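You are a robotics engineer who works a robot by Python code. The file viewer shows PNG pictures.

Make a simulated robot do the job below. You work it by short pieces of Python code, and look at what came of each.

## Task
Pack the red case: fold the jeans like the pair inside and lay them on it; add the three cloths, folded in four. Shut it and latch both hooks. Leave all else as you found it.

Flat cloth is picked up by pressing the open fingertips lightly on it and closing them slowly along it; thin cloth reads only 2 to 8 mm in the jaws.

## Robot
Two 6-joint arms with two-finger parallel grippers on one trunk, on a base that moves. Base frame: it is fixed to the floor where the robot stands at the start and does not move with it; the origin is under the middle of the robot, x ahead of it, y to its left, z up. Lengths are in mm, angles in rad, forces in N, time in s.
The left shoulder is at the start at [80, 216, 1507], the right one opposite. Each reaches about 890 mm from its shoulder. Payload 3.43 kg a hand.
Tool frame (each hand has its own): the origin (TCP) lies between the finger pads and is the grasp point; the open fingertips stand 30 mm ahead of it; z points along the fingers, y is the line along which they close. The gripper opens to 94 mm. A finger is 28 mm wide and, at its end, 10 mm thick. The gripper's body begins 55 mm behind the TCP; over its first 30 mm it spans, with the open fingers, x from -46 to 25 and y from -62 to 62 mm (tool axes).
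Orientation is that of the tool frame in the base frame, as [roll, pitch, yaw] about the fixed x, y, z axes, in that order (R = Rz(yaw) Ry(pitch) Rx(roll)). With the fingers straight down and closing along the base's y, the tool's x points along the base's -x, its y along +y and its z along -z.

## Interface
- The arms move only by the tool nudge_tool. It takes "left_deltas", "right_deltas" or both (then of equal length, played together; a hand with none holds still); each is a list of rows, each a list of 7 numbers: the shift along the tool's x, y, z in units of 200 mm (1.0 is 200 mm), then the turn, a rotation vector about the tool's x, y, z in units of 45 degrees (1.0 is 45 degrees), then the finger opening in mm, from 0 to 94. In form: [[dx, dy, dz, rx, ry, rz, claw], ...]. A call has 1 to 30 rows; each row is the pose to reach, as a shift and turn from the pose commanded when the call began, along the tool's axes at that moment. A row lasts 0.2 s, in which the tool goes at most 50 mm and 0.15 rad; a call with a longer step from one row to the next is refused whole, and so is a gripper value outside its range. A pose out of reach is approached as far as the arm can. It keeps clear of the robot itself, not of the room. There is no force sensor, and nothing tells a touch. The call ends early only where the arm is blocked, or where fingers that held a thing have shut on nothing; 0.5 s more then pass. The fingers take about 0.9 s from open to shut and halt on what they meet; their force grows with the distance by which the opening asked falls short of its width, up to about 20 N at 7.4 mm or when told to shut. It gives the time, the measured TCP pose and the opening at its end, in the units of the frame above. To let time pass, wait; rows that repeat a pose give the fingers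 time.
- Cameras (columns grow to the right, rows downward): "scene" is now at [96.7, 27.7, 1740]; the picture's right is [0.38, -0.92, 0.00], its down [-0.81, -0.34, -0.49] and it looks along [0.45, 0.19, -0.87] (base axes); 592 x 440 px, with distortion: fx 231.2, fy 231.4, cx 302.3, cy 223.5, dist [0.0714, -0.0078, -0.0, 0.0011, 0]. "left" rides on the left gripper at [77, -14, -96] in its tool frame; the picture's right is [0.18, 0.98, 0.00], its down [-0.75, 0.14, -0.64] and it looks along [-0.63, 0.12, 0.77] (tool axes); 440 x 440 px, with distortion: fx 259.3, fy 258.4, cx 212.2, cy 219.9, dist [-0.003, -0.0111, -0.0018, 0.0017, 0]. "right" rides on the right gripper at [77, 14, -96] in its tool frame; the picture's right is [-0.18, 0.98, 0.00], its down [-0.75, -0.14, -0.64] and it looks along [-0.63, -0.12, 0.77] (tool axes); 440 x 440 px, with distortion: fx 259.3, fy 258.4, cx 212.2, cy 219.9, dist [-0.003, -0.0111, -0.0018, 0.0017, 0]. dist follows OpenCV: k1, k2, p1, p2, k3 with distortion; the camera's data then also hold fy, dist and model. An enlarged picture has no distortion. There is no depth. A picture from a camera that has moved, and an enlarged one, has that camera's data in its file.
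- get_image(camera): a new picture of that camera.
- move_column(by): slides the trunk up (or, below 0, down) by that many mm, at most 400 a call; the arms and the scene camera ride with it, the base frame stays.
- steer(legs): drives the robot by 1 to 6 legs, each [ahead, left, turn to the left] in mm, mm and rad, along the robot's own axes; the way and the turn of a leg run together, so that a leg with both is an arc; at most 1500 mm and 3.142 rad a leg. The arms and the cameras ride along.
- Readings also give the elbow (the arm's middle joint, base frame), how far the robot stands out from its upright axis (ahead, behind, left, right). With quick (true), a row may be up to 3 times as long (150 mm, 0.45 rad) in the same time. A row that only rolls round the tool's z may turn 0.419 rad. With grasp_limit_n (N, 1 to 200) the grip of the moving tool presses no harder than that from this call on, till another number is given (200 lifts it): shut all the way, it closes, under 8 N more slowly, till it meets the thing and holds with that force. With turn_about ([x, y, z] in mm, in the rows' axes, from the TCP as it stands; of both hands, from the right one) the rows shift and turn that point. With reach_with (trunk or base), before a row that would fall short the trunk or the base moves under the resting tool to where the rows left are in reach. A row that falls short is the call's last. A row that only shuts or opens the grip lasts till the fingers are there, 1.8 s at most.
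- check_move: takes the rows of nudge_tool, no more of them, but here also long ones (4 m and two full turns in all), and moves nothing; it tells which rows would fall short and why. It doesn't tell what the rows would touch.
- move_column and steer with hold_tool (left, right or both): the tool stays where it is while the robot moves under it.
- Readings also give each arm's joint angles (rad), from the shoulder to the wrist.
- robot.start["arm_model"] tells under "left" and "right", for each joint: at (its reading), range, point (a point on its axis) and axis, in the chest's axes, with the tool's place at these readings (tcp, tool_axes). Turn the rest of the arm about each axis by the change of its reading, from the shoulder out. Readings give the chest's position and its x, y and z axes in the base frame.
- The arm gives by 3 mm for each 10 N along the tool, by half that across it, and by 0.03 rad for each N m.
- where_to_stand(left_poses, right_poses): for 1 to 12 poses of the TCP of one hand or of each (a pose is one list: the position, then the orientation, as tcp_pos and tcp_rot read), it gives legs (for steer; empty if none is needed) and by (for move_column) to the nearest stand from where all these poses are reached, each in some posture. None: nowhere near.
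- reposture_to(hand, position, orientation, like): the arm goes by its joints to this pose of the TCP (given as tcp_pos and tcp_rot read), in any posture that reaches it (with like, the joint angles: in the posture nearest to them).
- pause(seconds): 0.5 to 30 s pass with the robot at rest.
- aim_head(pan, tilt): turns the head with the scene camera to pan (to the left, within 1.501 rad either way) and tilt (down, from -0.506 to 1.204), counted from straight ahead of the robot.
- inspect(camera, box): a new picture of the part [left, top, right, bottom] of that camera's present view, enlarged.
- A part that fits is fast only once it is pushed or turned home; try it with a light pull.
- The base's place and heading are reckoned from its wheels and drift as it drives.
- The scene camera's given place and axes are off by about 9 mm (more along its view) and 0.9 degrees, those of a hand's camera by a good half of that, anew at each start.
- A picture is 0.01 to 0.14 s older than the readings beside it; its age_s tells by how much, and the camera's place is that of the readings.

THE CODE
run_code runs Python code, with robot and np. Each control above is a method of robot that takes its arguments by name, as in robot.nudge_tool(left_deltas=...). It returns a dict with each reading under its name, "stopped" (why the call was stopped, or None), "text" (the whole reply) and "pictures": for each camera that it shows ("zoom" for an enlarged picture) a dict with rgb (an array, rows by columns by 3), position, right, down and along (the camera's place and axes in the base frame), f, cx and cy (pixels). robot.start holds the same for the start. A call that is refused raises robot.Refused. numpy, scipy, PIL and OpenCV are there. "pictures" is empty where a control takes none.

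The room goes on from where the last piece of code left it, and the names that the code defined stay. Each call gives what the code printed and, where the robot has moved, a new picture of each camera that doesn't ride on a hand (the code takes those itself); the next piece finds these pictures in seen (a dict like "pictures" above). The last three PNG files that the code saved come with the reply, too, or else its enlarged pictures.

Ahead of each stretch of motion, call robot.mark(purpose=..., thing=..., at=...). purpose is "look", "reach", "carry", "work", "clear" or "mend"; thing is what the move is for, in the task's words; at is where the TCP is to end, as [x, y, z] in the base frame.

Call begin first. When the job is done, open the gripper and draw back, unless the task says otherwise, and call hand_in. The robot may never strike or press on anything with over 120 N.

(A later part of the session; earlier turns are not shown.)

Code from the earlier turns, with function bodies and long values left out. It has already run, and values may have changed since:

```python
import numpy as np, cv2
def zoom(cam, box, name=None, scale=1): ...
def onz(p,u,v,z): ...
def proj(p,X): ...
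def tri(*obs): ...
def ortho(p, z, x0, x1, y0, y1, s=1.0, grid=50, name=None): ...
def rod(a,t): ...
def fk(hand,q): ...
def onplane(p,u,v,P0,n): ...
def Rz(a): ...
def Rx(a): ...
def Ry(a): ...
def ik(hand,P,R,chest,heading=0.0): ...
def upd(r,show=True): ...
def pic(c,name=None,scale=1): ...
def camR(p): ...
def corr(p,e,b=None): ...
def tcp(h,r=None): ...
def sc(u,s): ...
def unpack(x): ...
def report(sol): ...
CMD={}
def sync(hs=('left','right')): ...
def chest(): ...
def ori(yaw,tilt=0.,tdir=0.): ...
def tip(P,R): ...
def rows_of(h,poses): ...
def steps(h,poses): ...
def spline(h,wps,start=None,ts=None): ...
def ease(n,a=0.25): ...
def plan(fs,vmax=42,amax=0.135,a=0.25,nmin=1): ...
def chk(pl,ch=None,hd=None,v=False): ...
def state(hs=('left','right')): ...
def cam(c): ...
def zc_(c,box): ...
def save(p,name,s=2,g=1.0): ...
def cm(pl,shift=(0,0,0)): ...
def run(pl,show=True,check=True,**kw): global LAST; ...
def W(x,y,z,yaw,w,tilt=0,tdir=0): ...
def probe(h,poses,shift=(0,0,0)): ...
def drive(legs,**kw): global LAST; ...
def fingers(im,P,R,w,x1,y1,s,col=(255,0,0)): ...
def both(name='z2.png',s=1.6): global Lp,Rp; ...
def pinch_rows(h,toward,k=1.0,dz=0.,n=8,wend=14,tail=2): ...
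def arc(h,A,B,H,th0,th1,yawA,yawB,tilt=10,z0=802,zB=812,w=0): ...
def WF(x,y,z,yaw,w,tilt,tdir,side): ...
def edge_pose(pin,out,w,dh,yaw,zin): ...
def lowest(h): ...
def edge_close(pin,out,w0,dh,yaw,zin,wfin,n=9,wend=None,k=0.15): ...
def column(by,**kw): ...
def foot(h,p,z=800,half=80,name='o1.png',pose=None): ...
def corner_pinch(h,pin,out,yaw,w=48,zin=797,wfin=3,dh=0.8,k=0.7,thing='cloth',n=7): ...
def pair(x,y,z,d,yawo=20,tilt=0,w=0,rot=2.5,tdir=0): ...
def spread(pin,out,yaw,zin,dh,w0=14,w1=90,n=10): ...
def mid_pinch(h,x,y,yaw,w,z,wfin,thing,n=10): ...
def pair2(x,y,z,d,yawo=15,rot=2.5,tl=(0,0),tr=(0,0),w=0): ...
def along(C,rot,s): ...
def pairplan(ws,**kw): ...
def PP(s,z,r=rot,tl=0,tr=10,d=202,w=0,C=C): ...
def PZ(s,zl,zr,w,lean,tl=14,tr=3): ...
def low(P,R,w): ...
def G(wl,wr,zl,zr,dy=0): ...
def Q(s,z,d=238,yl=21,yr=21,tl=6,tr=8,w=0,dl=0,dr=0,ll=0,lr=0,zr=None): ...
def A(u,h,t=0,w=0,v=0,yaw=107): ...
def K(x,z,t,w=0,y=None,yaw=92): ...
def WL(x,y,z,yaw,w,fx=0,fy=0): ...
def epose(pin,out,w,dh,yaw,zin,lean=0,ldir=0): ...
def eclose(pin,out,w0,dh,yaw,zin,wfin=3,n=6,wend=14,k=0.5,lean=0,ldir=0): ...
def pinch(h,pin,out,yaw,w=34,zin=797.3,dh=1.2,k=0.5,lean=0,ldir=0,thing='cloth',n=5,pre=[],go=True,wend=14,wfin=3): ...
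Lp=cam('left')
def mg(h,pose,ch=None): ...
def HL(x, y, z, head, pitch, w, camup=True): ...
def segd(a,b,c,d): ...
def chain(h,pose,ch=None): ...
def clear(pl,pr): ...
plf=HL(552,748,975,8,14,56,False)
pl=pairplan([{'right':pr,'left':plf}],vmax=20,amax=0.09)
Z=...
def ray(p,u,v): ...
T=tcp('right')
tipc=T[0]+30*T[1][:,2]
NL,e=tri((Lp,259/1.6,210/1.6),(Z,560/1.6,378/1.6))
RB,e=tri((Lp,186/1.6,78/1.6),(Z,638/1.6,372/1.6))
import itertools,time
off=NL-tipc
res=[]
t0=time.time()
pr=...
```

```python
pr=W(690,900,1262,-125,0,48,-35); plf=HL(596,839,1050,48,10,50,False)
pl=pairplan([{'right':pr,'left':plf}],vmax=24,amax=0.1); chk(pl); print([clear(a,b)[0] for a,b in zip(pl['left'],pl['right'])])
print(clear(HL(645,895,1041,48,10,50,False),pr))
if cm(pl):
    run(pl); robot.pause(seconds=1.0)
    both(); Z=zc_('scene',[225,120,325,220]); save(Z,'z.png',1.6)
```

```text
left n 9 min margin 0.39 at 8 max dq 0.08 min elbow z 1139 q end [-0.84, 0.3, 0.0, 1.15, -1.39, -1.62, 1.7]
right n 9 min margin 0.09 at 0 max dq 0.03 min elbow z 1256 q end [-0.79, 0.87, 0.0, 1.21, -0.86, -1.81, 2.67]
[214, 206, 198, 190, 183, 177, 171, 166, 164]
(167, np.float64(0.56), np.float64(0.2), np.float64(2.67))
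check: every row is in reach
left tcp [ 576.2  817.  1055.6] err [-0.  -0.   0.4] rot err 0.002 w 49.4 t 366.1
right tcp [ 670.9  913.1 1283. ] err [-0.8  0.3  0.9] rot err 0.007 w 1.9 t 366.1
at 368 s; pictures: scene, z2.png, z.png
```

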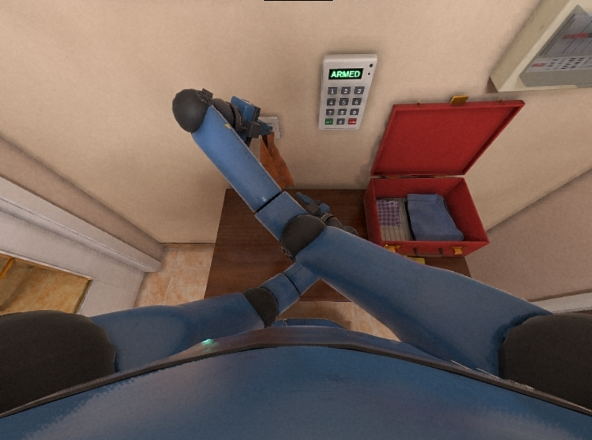

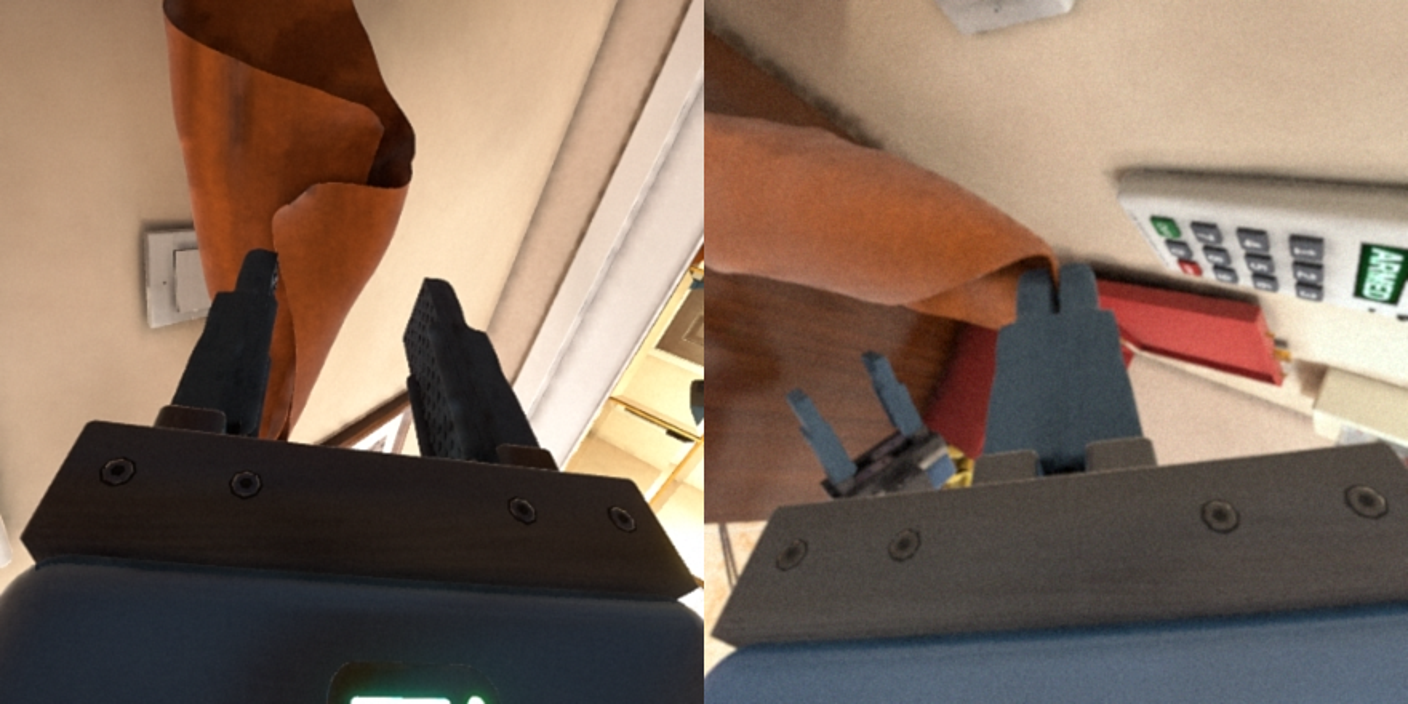

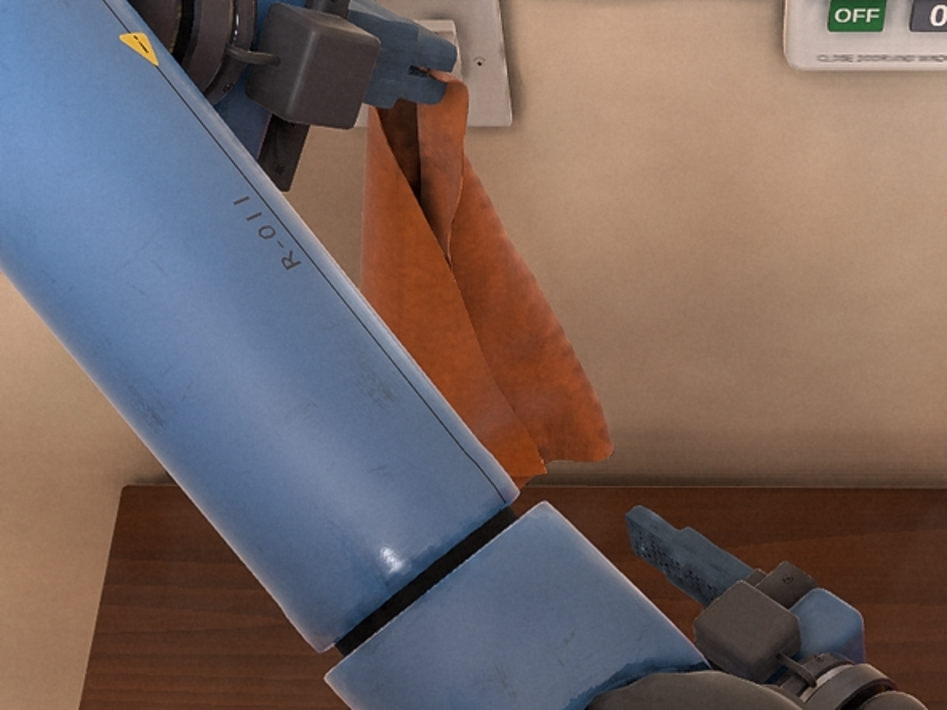

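```python
La=zc_('left',[140,70,280,210]); Z=zc_('scene',[268,165,300,195])
save(np.hstack([La['rgb'],Z['rgb'][:440]]),'z.png',1.5)
```

```text
at 370 s; pictures: z.png
```

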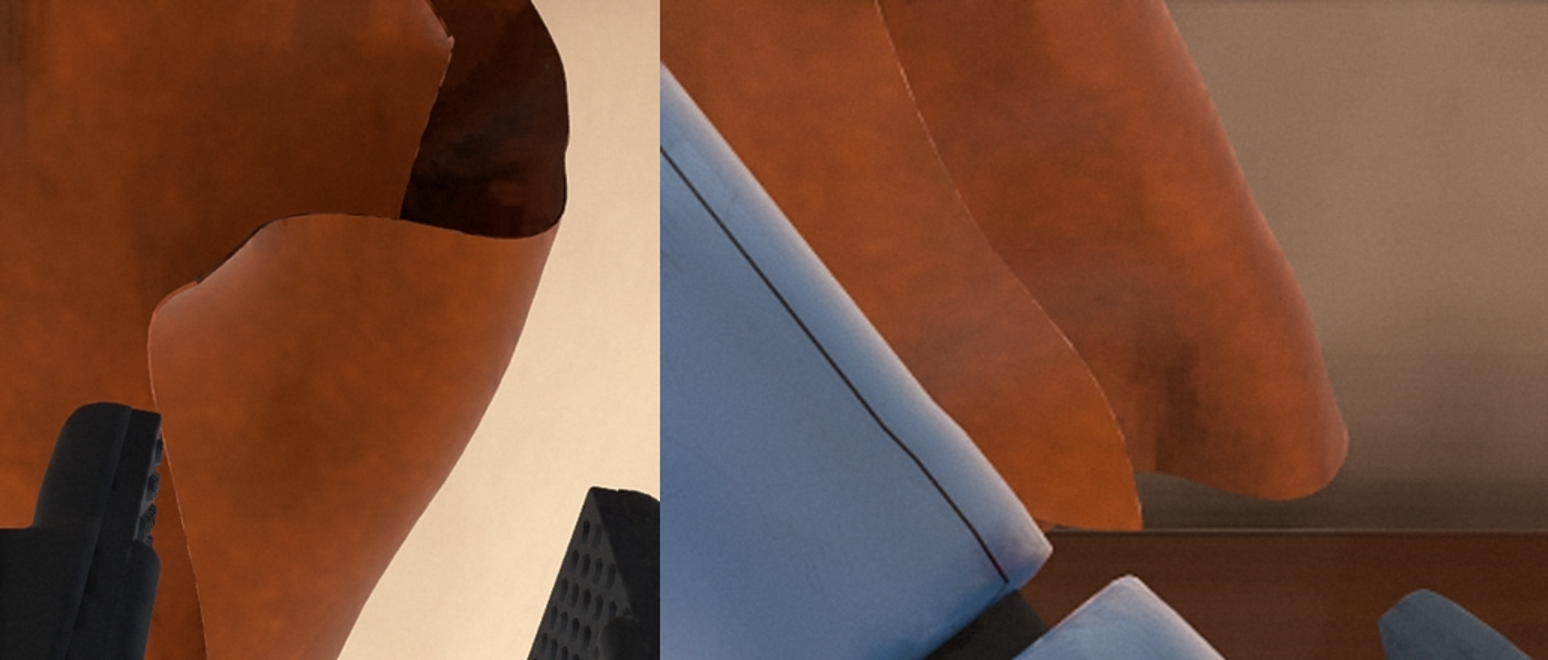

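```python
PL,RL=tcp('left'); tl_=PL+30*RL[:,2]
for nm,a,b in (('tip',(197,284),(1142,529)),('tip b',(152,315),(1142,529)),('edge',(150,345),(1100,385)),('edge2',(165,445),(1030,295)),('rim',(275,222),(1055,527))):
    P,e=tri((La,a[0]/1.5,a[1]/1.5),(Z,(b[0]-660)/1.5,b[1]/1.5)); print(nm,P.round(),e,(RL.T@(P-tl_)).round())
print(RL.round(2))
La2=zc_('left',[140,70,280,210]); Z2=zc_('scene',[268,165,300,195])
print(np.abs(La2['rgb'].astype(int)-La['rgb']).mean())
save(np.hstack([La2['rgb'],Z2['rgb'][:440]]),'z.png',1.5)
```

```text
tip [ 654.  864. 1033.] [0.5, 0.5] [  7. -26.  60.]
tip b [ 654.  861. 1037.] [3.4, 3.4] [  3. -29.  57.]
edge [ 671.  871. 1048.] [0.9, 0.9] [-11. -34.  74.]
edge2 [ 674.  881. 1068.] [0.5, 0.5] [-32. -30.  79.]
rim [ 658.  881. 1025.] [2.8, 2.8] [ 12. -18.  75.]
[[-0.1 -0.7  0.7]
 [-0.1  0.7  0.7]
 [-1.  -0.  -0.2]]
1.3526067493112948
at 370 s; pictures: z.png
```

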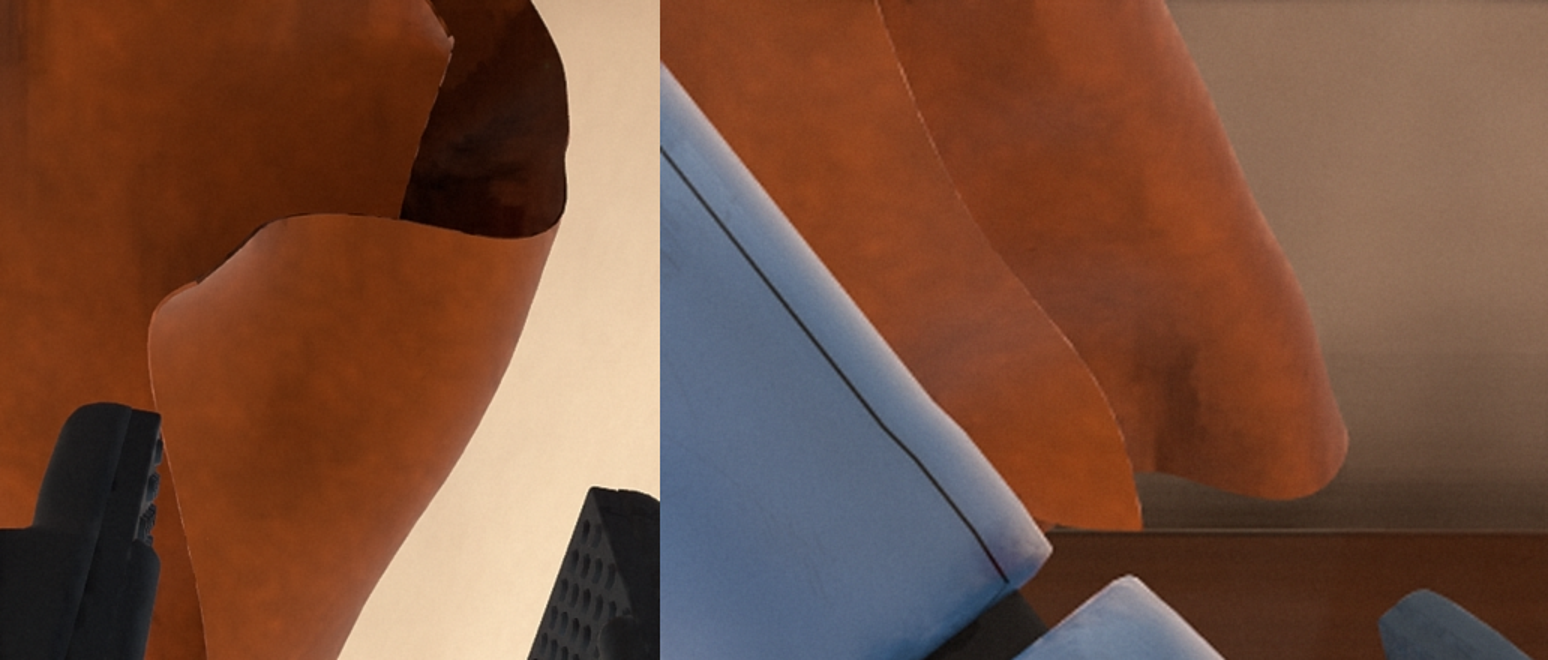

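```python
P0,R0=CMD['left']
def TL(dx,dy,dz,w): return (P0+R0@np.array([dx,dy,dz],float),R0,w)
rows=[TL(0,-6,6,44),TL(0,-18,20,36),TL(0,-26,40,30),TL(0,-28,58,30),TL(0,-28,72,30),TL(0,-28,80,30)]
robot.mark(purpose='reach',thing='orange cloth',at=list(rows[-1][0]))
run({'left':rows})
La=zc_('left',[140,100,300,260]); Z=zc_('scene',[268,165,300,195])
save(np.hstack([La['rgb'],Z['rgb'][:440]]),'z.png',1.5)
```

```text
left tcp [ 649.4  856.5 1041.7] err [-0.4 -0.4  0.4] rot err 0.002 w 29.6 t 372.1
at 372 s; pictures: scene, z.png
```

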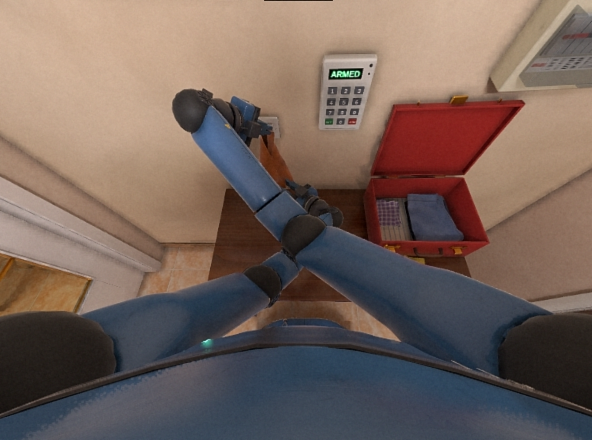

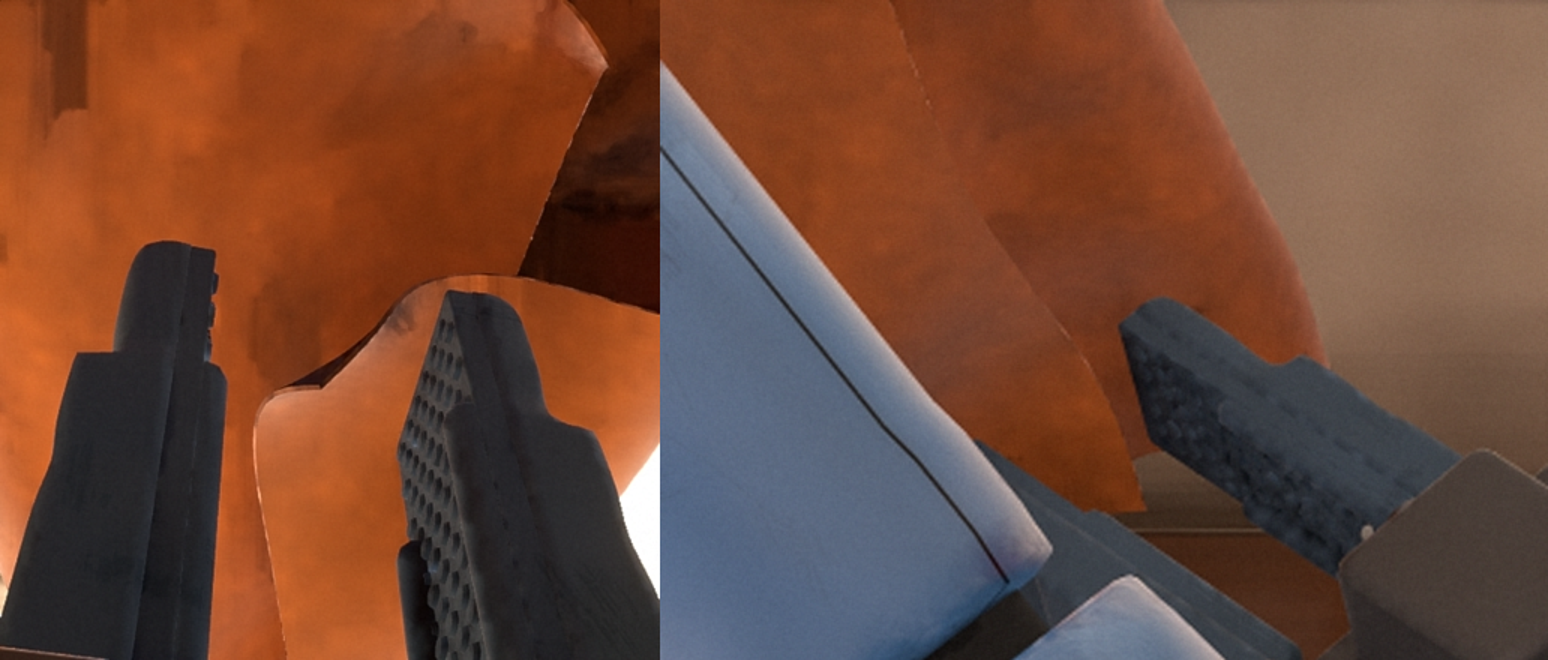

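```python
P,e=tri((La,320/1.5,386/1.5),(Z,(1143-660)/1.5,511/1.5)); PL,RL=tcp('left'); print((RL.T@(P-PL-30*RL[:,2])).round(),e)
rows=[TL(0,-26,82,20),TL(0,-24,83,10),TL(0,-23,83,0),TL(0,-23,83,0),TL(0,-23,83,0)]
run({'left':rows})
La=zc_('left',[140,100,300,260]); Z=zc_('scene',[268,165,300,195])
save(np.hstack([La['rgb'],Z['rgb'][:440]]),'z.png',1.5)
```

```text
[  7.  -2. -17.] [0.4, 0.4]
left tcp [ 647.8  862.1 1041.2] err [-0.2 -0.3  0.4] rot err 0.003 w 1.9 t 374.7
at 375 s; pictures: scene, z.png
```

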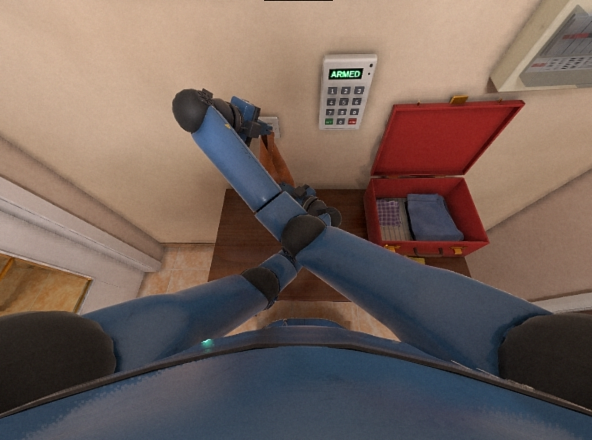

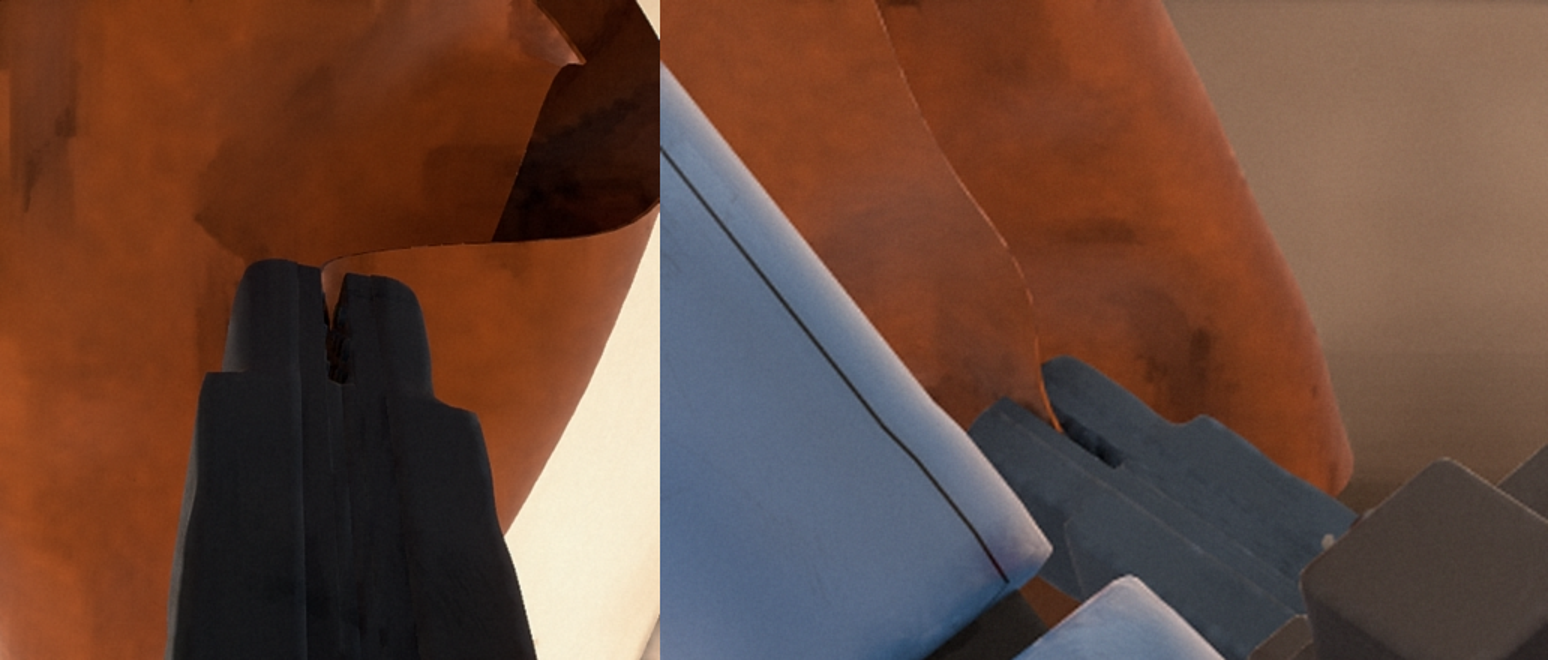

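```python
ws=[{'left':W(620,885,1048,15,0,75,28),'right':W(680,850,1256,-115,0,48,-25)},
    {'left':W(595,910,1075,-25,0,62,5),'right':W(660,785,1238,-102,0,48,-10)},
    {'left':W(610,925,1112,-65,0,46,-5),'right':W(645,725,1192,-94,0,44,0)},
    {'left':W(640,915,1135,-90,0,36,0),'right':W(640,688,1135,-90,0,36,0)}]
pl=pairplan(ws,vmax=26,amax=0.12); chk(pl); print([clear(a,b)[0] for a,b in zip(pl['left'],pl['right'])])
tp=lambda p:p[0]+30*p[1][:,2]
print([round(np.linalg.norm(tp(a)-tp(b))) for a,b in zip(pl['left'],pl['right'])])
robot.mark(purpose='work',thing='orange cloth',at=list(ws[-1]['left'][0]))
if cm(pl):
    run(pl); both(); Z=zc_('scene',[230,120,380,260]); save(Z,'z.png',1.8)
```

```text
left n 24 min margin 0.38 at 23 max dq 0.25 min elbow z 1136 q end [-0.24, 0.22, 0.0, 2.03, -0.12, -1.63, -1.41]
right n 24 min margin 0.2 at 0 max dq 0.08 min elbow z 1154 q end [-0.3, 0.21, 0.0, 2.04, -0.19, -1.65, 1.83]
[154, 157, 158, 156, 149, 139, 132, 130, 136, 150, 167, 182, 194, 205, 215, 216, 218, 220, 222, 223, 224, 226, 226, 227]
[227, 226, 225, 224, 222, 220, 217, 216, 215, 215, 216, 215, 215, 215, 215, 216, 217, 219, 221, 222, 224, 225, 226, 227]
check: every row is in reach
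left tcp [ 622.2  915.3 1159.7] err [-0.2  0.3  0.4] rot err 0.005 w 1.9 t 380.6
right tcp [ 622.4  687.8 1160.2] err [ 0.  -0.2  0.9] rot err 0.003 w 1.9 t 380.6
at 382 s; pictures: scene, z2.png, z.png
```

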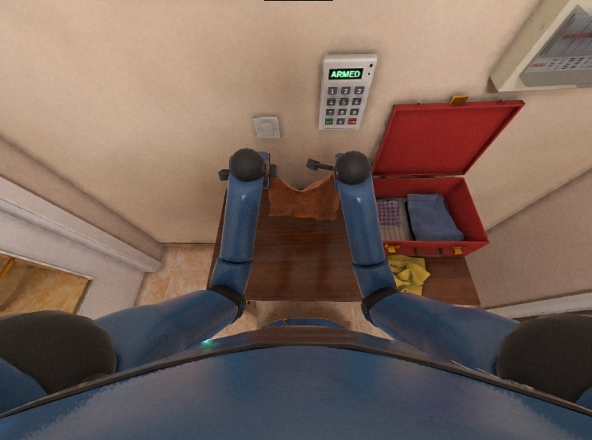

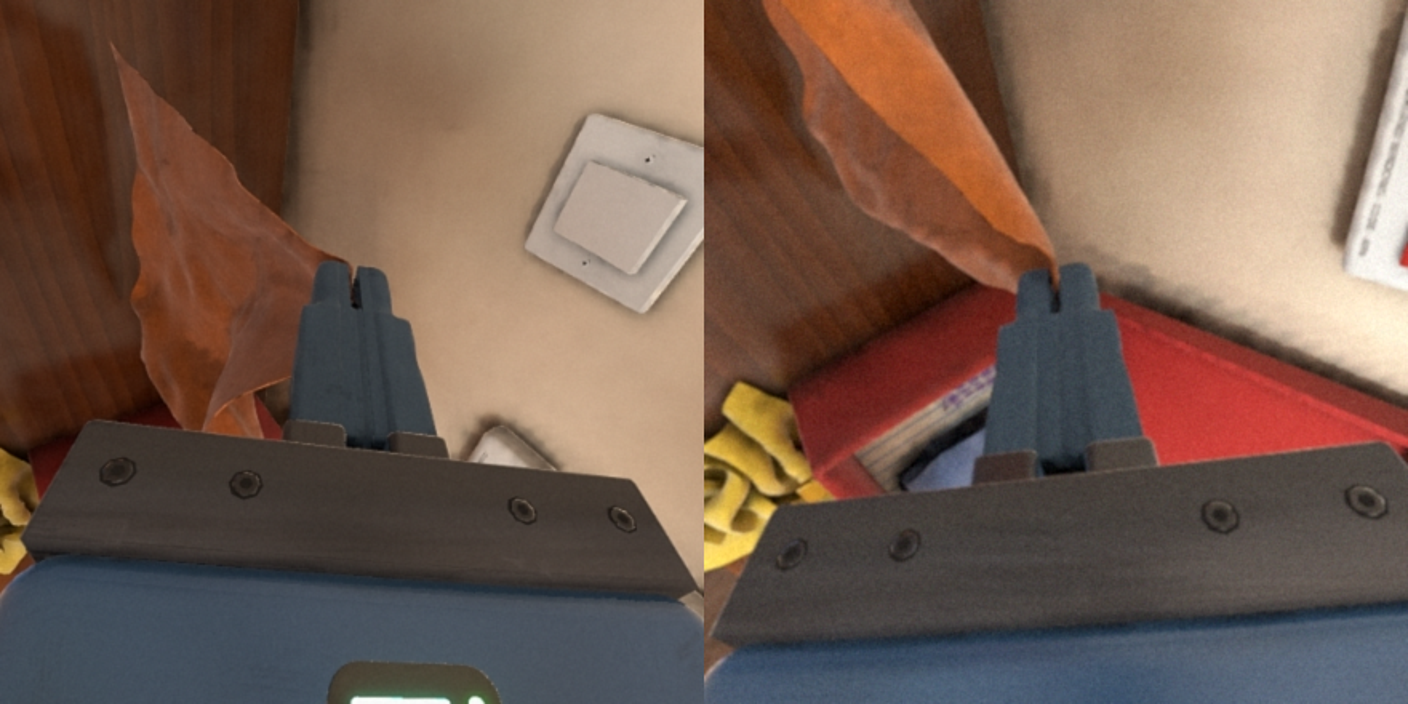

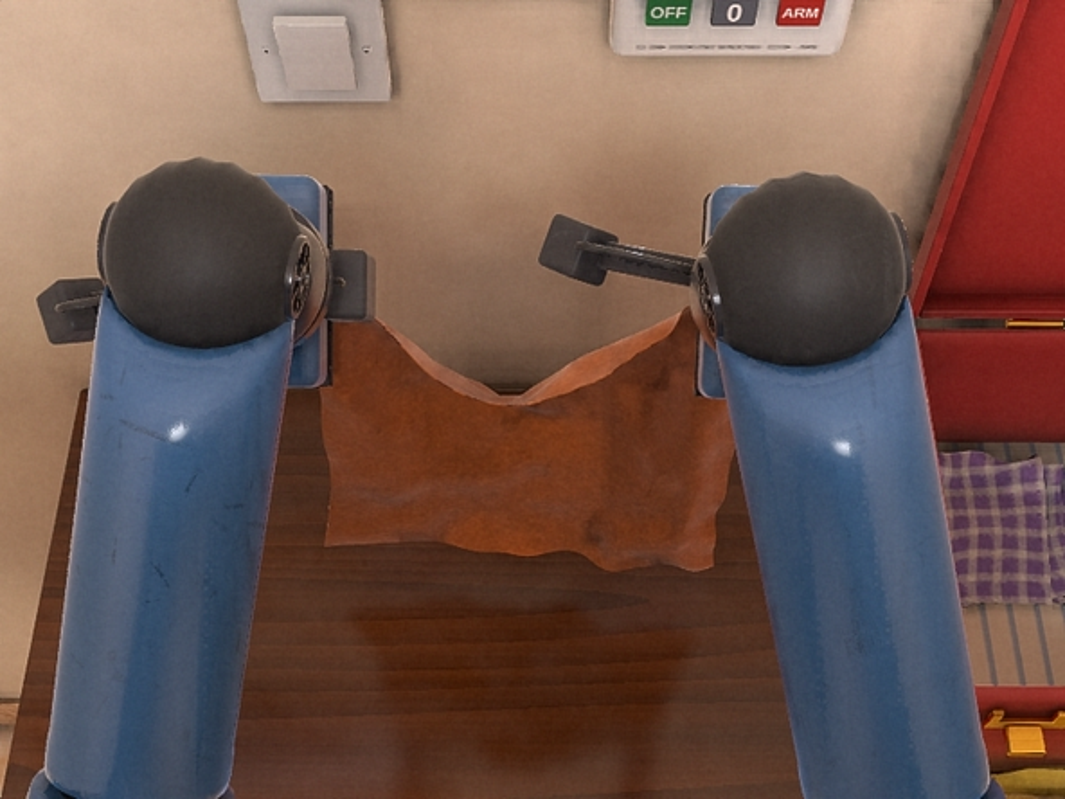

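```python
both(); Z=zc_('scene',[255,160,350,235]); save(Z,'z.png',1.8)
print(tp(CMD['left']),tp(CMD['right']))
```

```text
[ 640.  915. 1135.] [ 640.  688. 1135.]
at 383 s; pictures: z2.png, z.png
```

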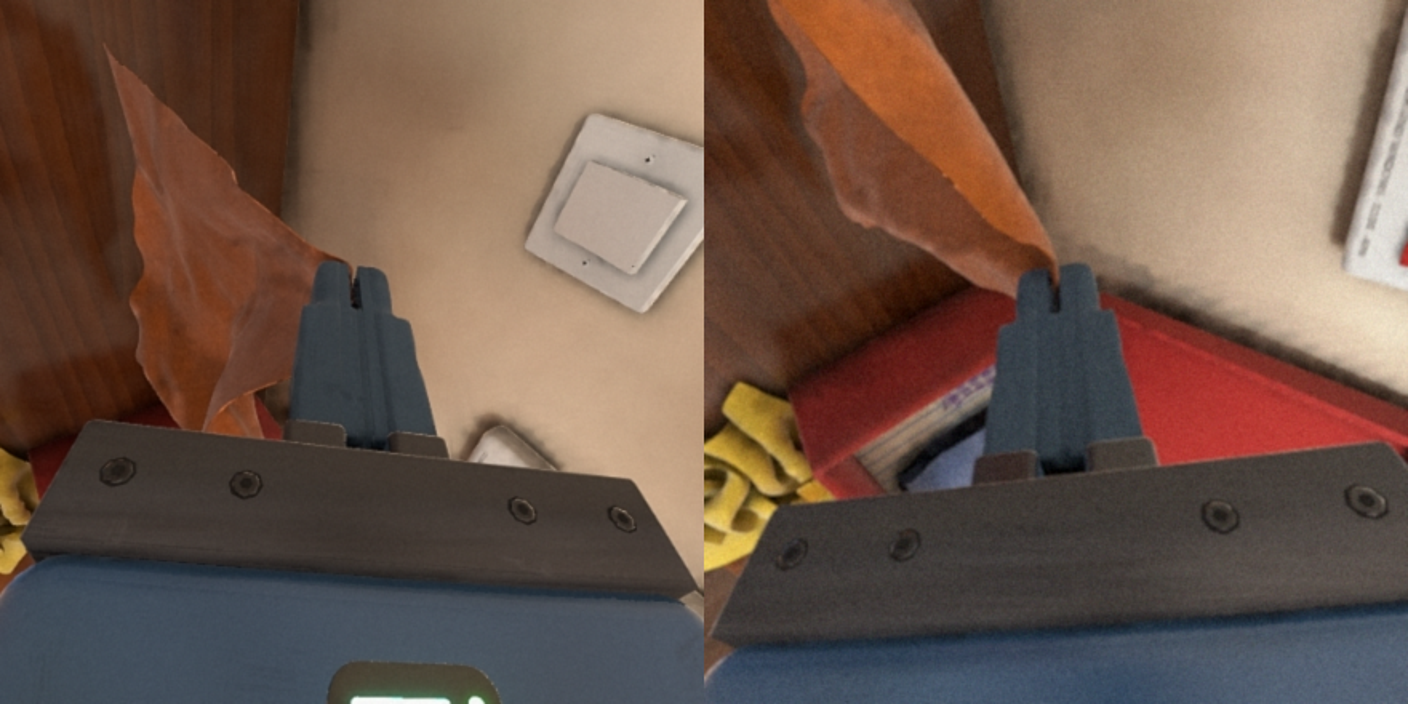

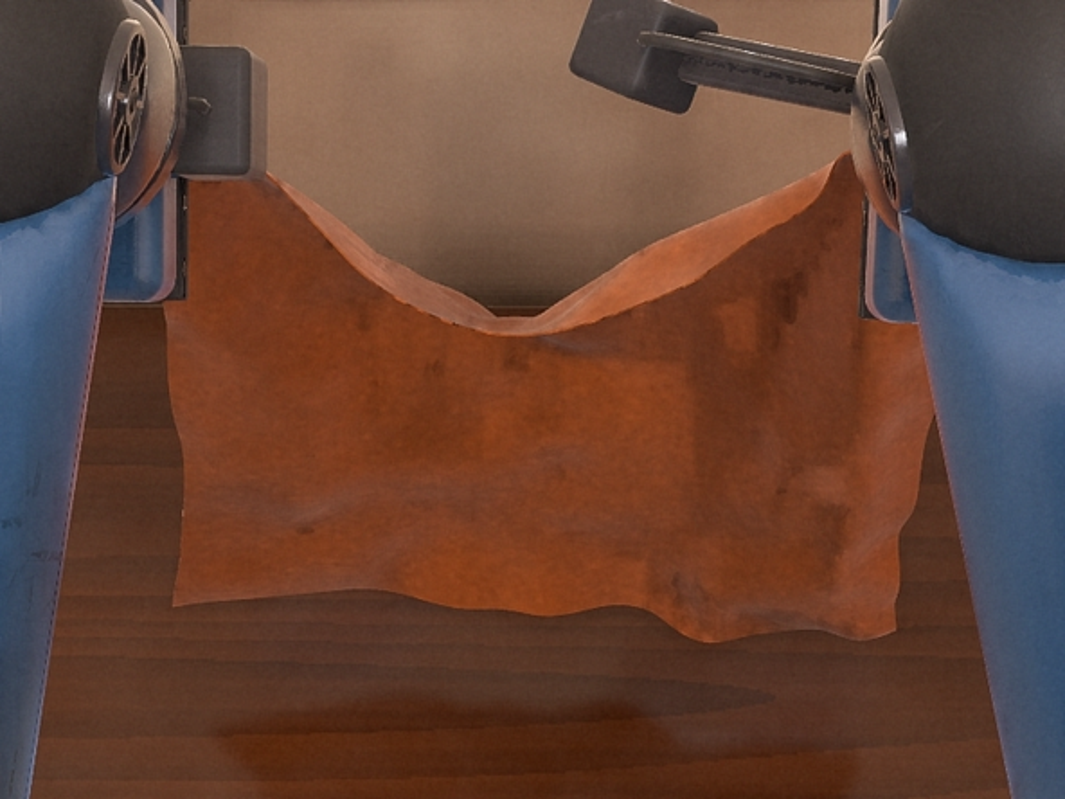

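```python
BL,e=tri((Lp,106/1.6,45/1.6),(Z,174/1.8,606/1.8)); print('BL',BL.round(),e)
V,e=tri((Lp,205/1.6,428/1.6),(Z,515/1.8,335/1.8)); print('V',V.round(),e)
for z in (850,860,870): print(onz(Z,895/1.8,631/1.8,z).round())
a_,b_=tp(CMD['left'])+[0,-14,0],tp(CMD['right'])+[0,14,0]
print(np.linalg.norm(V-a_)+np.linalg.norm(V-b_)+28)
```

```text
BL [635. 946. 853.] [0.9, 0.9]
V [ 608.  806. 1086.] [0.7, 0.7]
[635. 658. 850.]
[630. 659. 860.]
[625. 660. 870.]
258.8142965679336
at 383 s; pictures: none, as the robot has not moved
```

```python
def O(x,z,t,d=256,w=0,yc=803,dxl=0,dxr=0,zr=None,rot=2,tr=None):
    e=np.array([-np.sin(np.radians(rot)),np.cos(np.radians(rot))])
    a=np.array([x+dxl,yc])+e*d/2; b=np.array([x+dxr,yc])-e*d/2; tr=t if tr is None else tr
    return {'left':W(*a,z,-90+rot,w,abs(t),rot if t>=0 else 180+rot),'right':W(*b,z if zr is None else zr,-90+rot,w,abs(tr),rot if tr>=0 else 180+rot)}
ws=[O(685,1125,35,250),O(700,1104,33),O(680,1080,32),O(625,1045,30),O(545,992,27),O(465,940,24),O(400,897,20)]
pl=pairplan(ws,vmax=28); chk(pl,v=True)
robot.mark(purpose='work',thing='orange cloth',at=list(ws[-1]['left'][0]))
if cm(pl):
    run(pl); both(); Z=zc_('scene',[250,200,360,300]); ortho(Z,800,360,700,620,990,2.5,20,'o.png')
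```

```text
left n 21 min margin 0.38 at 0 max dq 0.1 min elbow z 1136 q end [-0.37, -0.43, 0.0, 2.0, -0.13, -1.24, -1.18]
[0.38, 0.39, 0.41, 0.43, 0.47, 0.49, 0.5, 0.5, 0.51, 0.52, 0.54, 0.56, 0.57, 0.56, 0.55, 0.55, 0.55, 0.55, 0.56, 0.57, 0.57]
right n 21 min margin 0.37 at 0 max dq 0.1 min elbow z 1136 q end [-0.5, -0.39, 0.0, 1.97, -0.17, -1.28, 2.1]
[0.37, 0.38, 0.4, 0.43, 0.47, 0.49, 0.5, 0.5, 0.51, 0.52, 0.54, 0.56, 0.58, 0.57, 0.57, 0.57, 0.57, 0.58, 0.58, 0.59, 0.59]
check: every row is in reach
left tcp [385.2 930.2 925.5] err [-0.1 -0.4  0.3] rot err 0.004 w 1.9 t 387.5
right tcp [394.3 675.2 925.7] err [0.1 0.5 0.5] rot err 0.006 w 1.9 t 387.5
at 387 s; pictures: scene, z2.png, o.png
```

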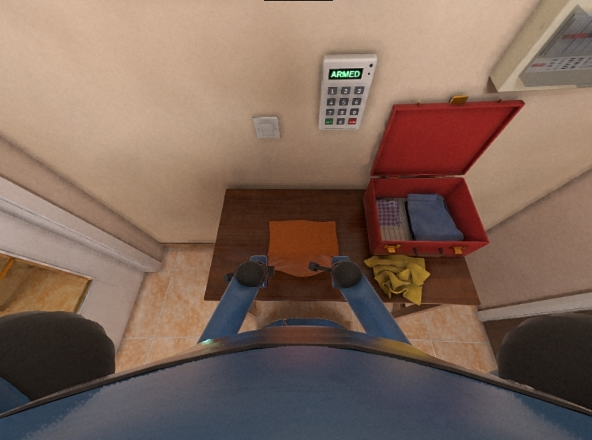

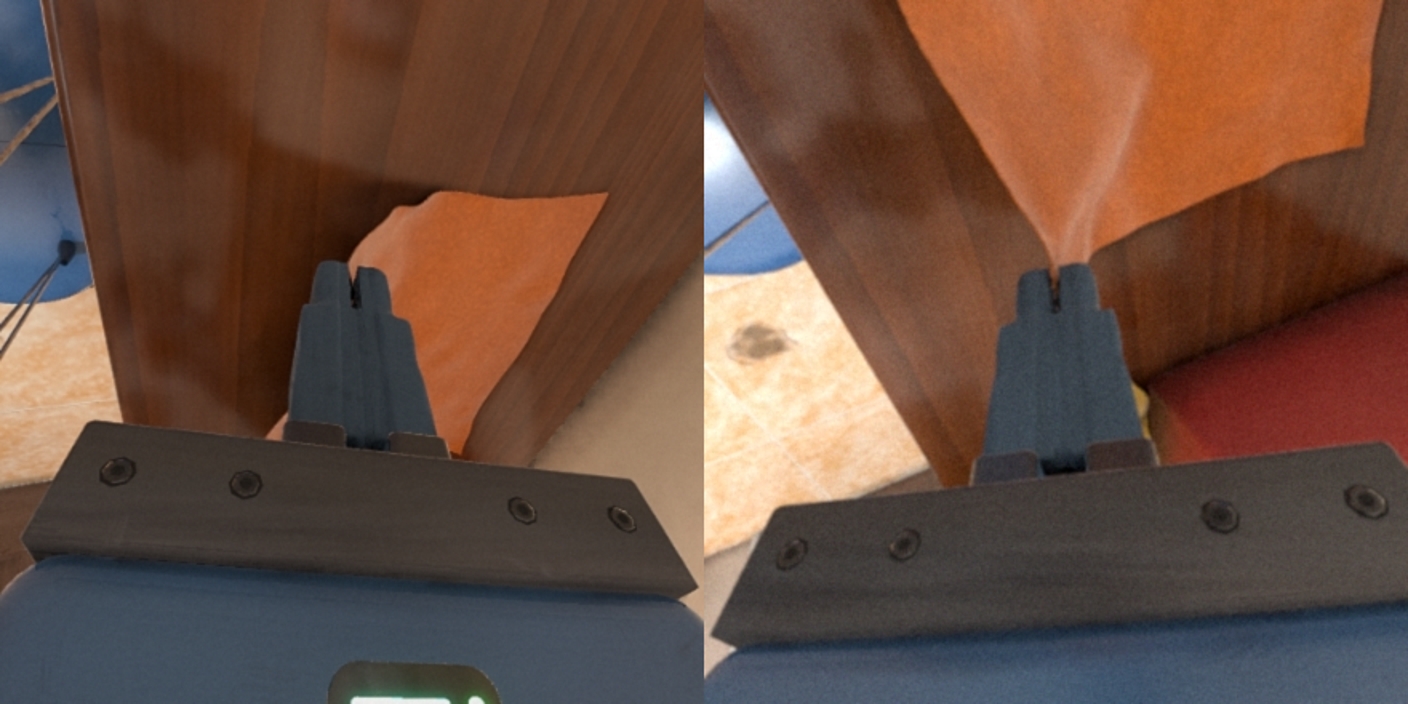

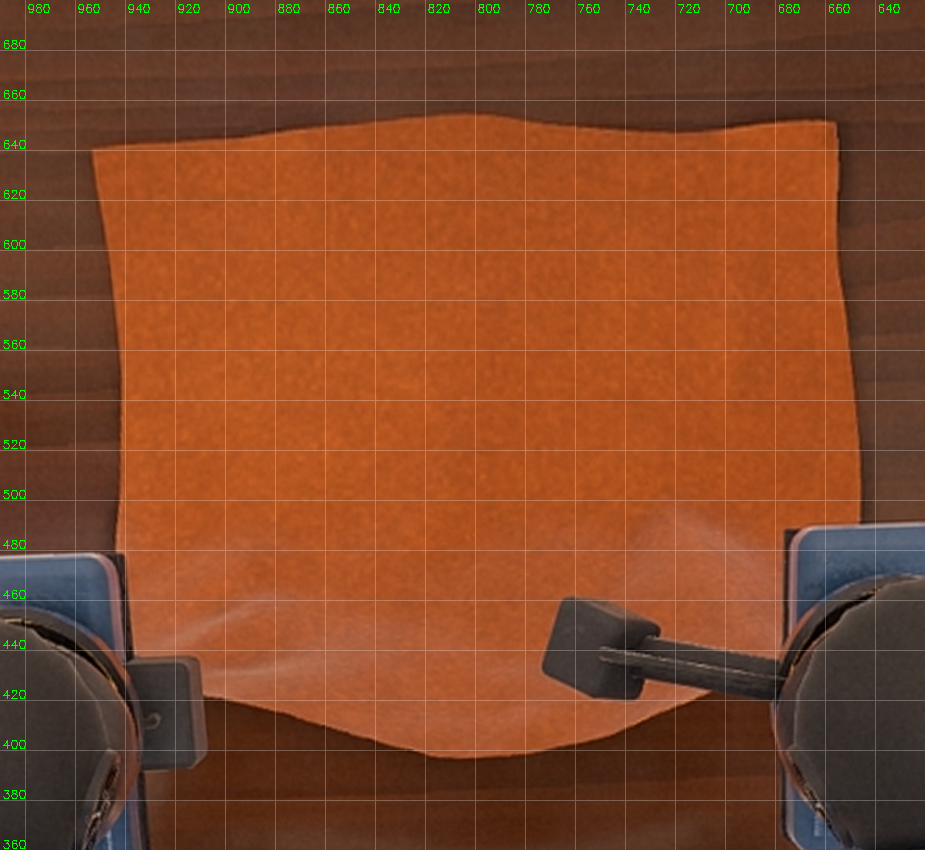

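```python
ws=[O(440,919,18,262,yc=804,rot=2.5),O(498,928,13,264,yc=806,rot=2.5),O(550,916,8,264,yc=809,rot=2.5),O(588,884,4,264,yc=811,rot=2.3)]
pl=pairplan(ws,vmax=26); chk(pl)
robot.mark(purpose='work',thing='orange cloth',at=list(O(625,815,-18,264,yc=813)['left'][0]))
run(pl); column(-120,hold_tool='both')
pl=pairplan([O(606,855,-6,264,yc=812,rot=2.2),O(616,829,-14,264,yc=813,rot=2.2)],vmax=16); chk(pl)
if cm(pl): run(pl)
both(); Z=zc_('scene',[240,190,370,290]); ortho(Z,800,440,700,620,990,2.5,20,'o.png')
```

```text
left n 11 min margin 0.44 at 6 max dq 0.13 min elbow z 1137 q end [-0.15, 0.26, 0.0, 1.3, -0.01, -1.49, -1.41]
right n 11 min margin 0.45 at 6 max dq 0.13 min elbow z 1136 q end [-0.22, 0.28, 0.0, 1.27, -0.02, -1.48, 1.79]
left tcp [580.5 942.6 914.8] err [-0.1 -0.2  0.9] rot err 0.007 w 1.9 t 390.2
right tcp [591.4 679.1 915. ] err [0.2 0.1 1.1] rot err 0.007 w 1.9 t 390.2
t 392.5 stopped: None
  left [581.0, 942.7, 915.2] [3.074, 0.002, 1.613] w 1.9 q [-0.152, 0.276, 0.0, 1.658, -0.01, -1.866, -1.415]
  right [591.4, 679.1, 915.0] [3.068, 0.0, 1.606] w 1.9 q [-0.223, 0.293, 0.0, 1.632, -0.017, -1.855, 1.791]
  base [55.7, 781.0, 0.037] chest [53.3, 775.3, 1380.2]
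left n 6 min margin 0.14 at 0 max dq 0.16 min elbow z 1045 q end [-0.12, 0.57, 0.0, 0.99, 0.03, -1.81, -1.44]
right n 6 min margin 0.15 at 0 max dq 0.16 min elbow z 1048 q end [-0.18, 0.6, 0.0, 0.95, 0.04, -1.79, 1.76]
check: every row is in reach
left tcp [617.9 945.3 857.6] err [-0.3  0.1 -0.5] rot err 0.007 w 1.9 t 394.2
right tcp [628.3 681.2 858.1] err [-0.  -0.2 -0. ] rot err 0.004 w 1.9 t 394.2
at 394 s; pictures: scene, z2.png, o.png
```

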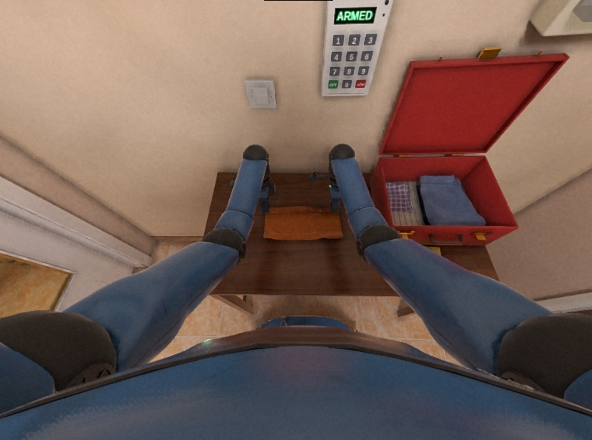

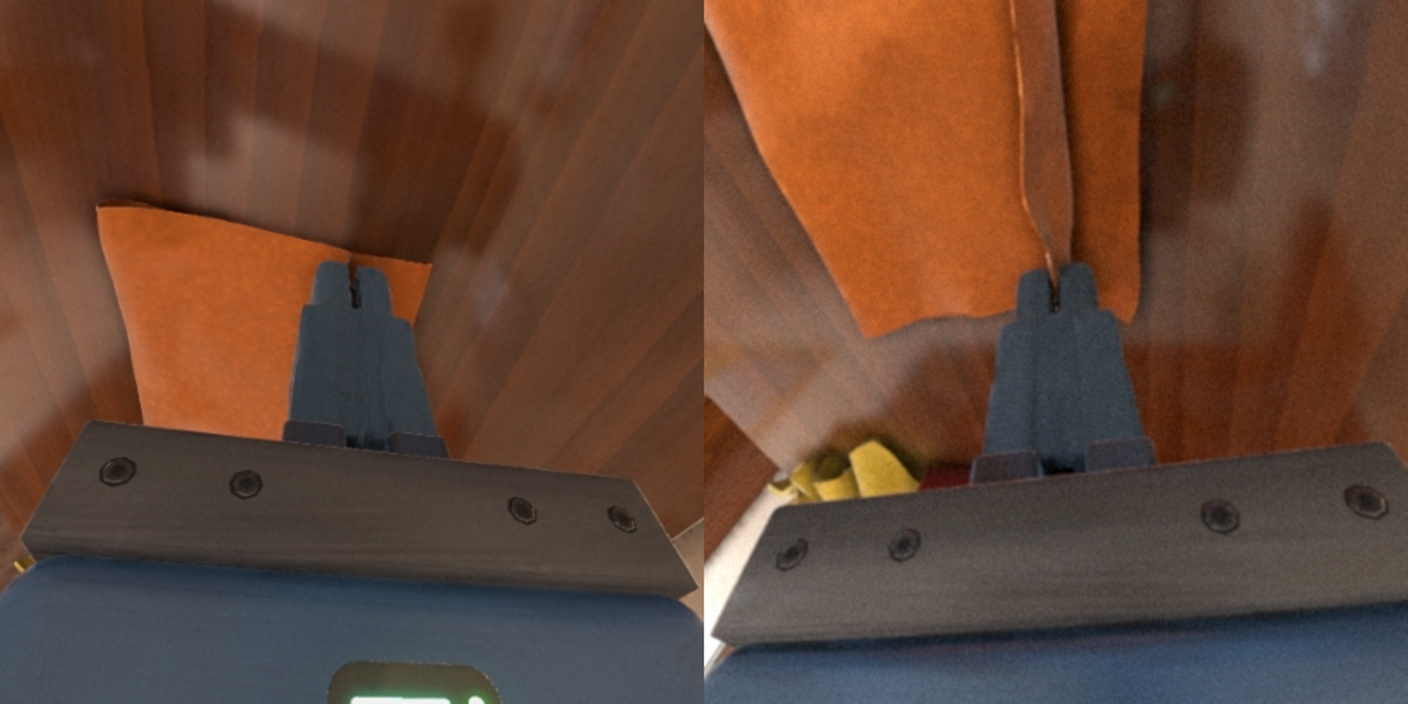

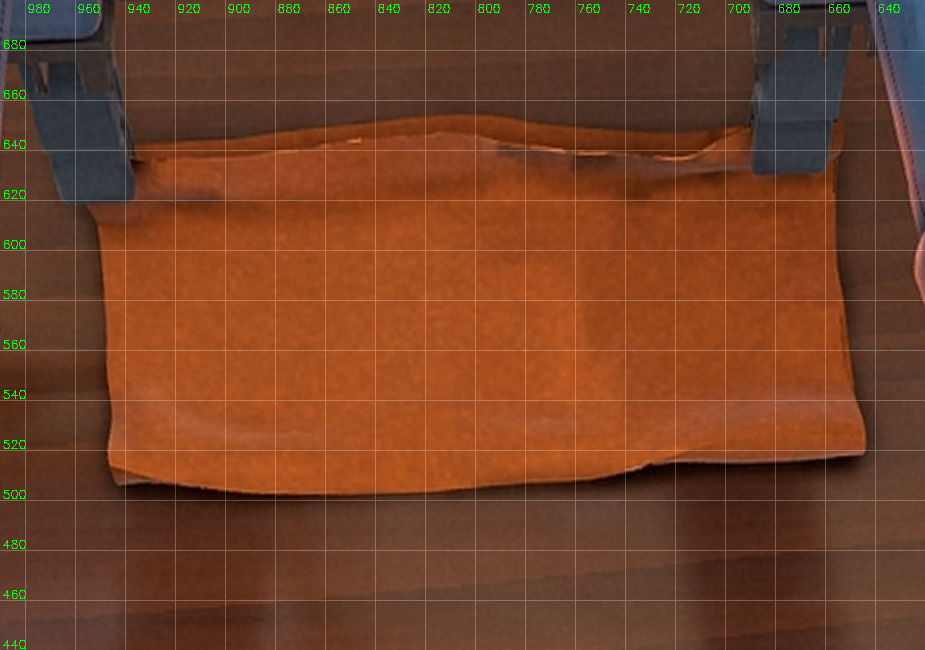

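```python
def O2(x,z,t,w=0,d=262): return O(x,z,t,d,w,yc=812,rot=3.2)
seq=[O2(624,826,-13),O2(633,820,-12),O2(640,813,-11),O2(643,809,-10),O2(645,809,-9,8),O2(649,809.5,-8,16),O2(652,810,-6,20),O2(660,810,-4,22),O2(668,812,-1,22),O2(672,824,3,24),O2(668,845,8,28)]
pl={h:[q[h] for q in seq] for h in CMD}; chk(pl,v=True)
if cm(pl):
    run({h:p[:4] for h,p in pl.items()},check=False)
    both(); Z=zc_('scene',[240,190,370,290]); ortho(Z,800,440,700,620,990,2.5,20,'o.png')
```

```text
left n 11 min margin 0.23 at 0 max dq 0.19 min elbow z 1068 q end [-0.14, 0.44, 0.0, 1.28, -0.02, -1.58, -1.41]
[0.23, 0.28, 0.33, 0.36, 0.37, 0.38, 0.39, 0.42, 0.45, 0.45, 0.43]
right n 11 min margin 0.26 at 0 max dq 0.2 min elbow z 1074 q end [-0.19, 0.47, 0.0, 1.23, -0.02, -1.56, 1.74]
[0.26, 0.32, 0.37, 0.4, 0.4, 0.42, 0.43, 0.46, 0.48, 0.48, 0.45]
check: every row is in reach
left tcp [641.1 942.7 839.5] err [ 0.2 -0.4  1. ] rot err 0.006 w 1.9 t 395.8
right tcp [655.3 681.5 837.8] err [-0.2  0.  -0.7] rot err 0.005 w 1.9 t 395.8
at 396 s; pictures: scene, z2.png, o.png
```

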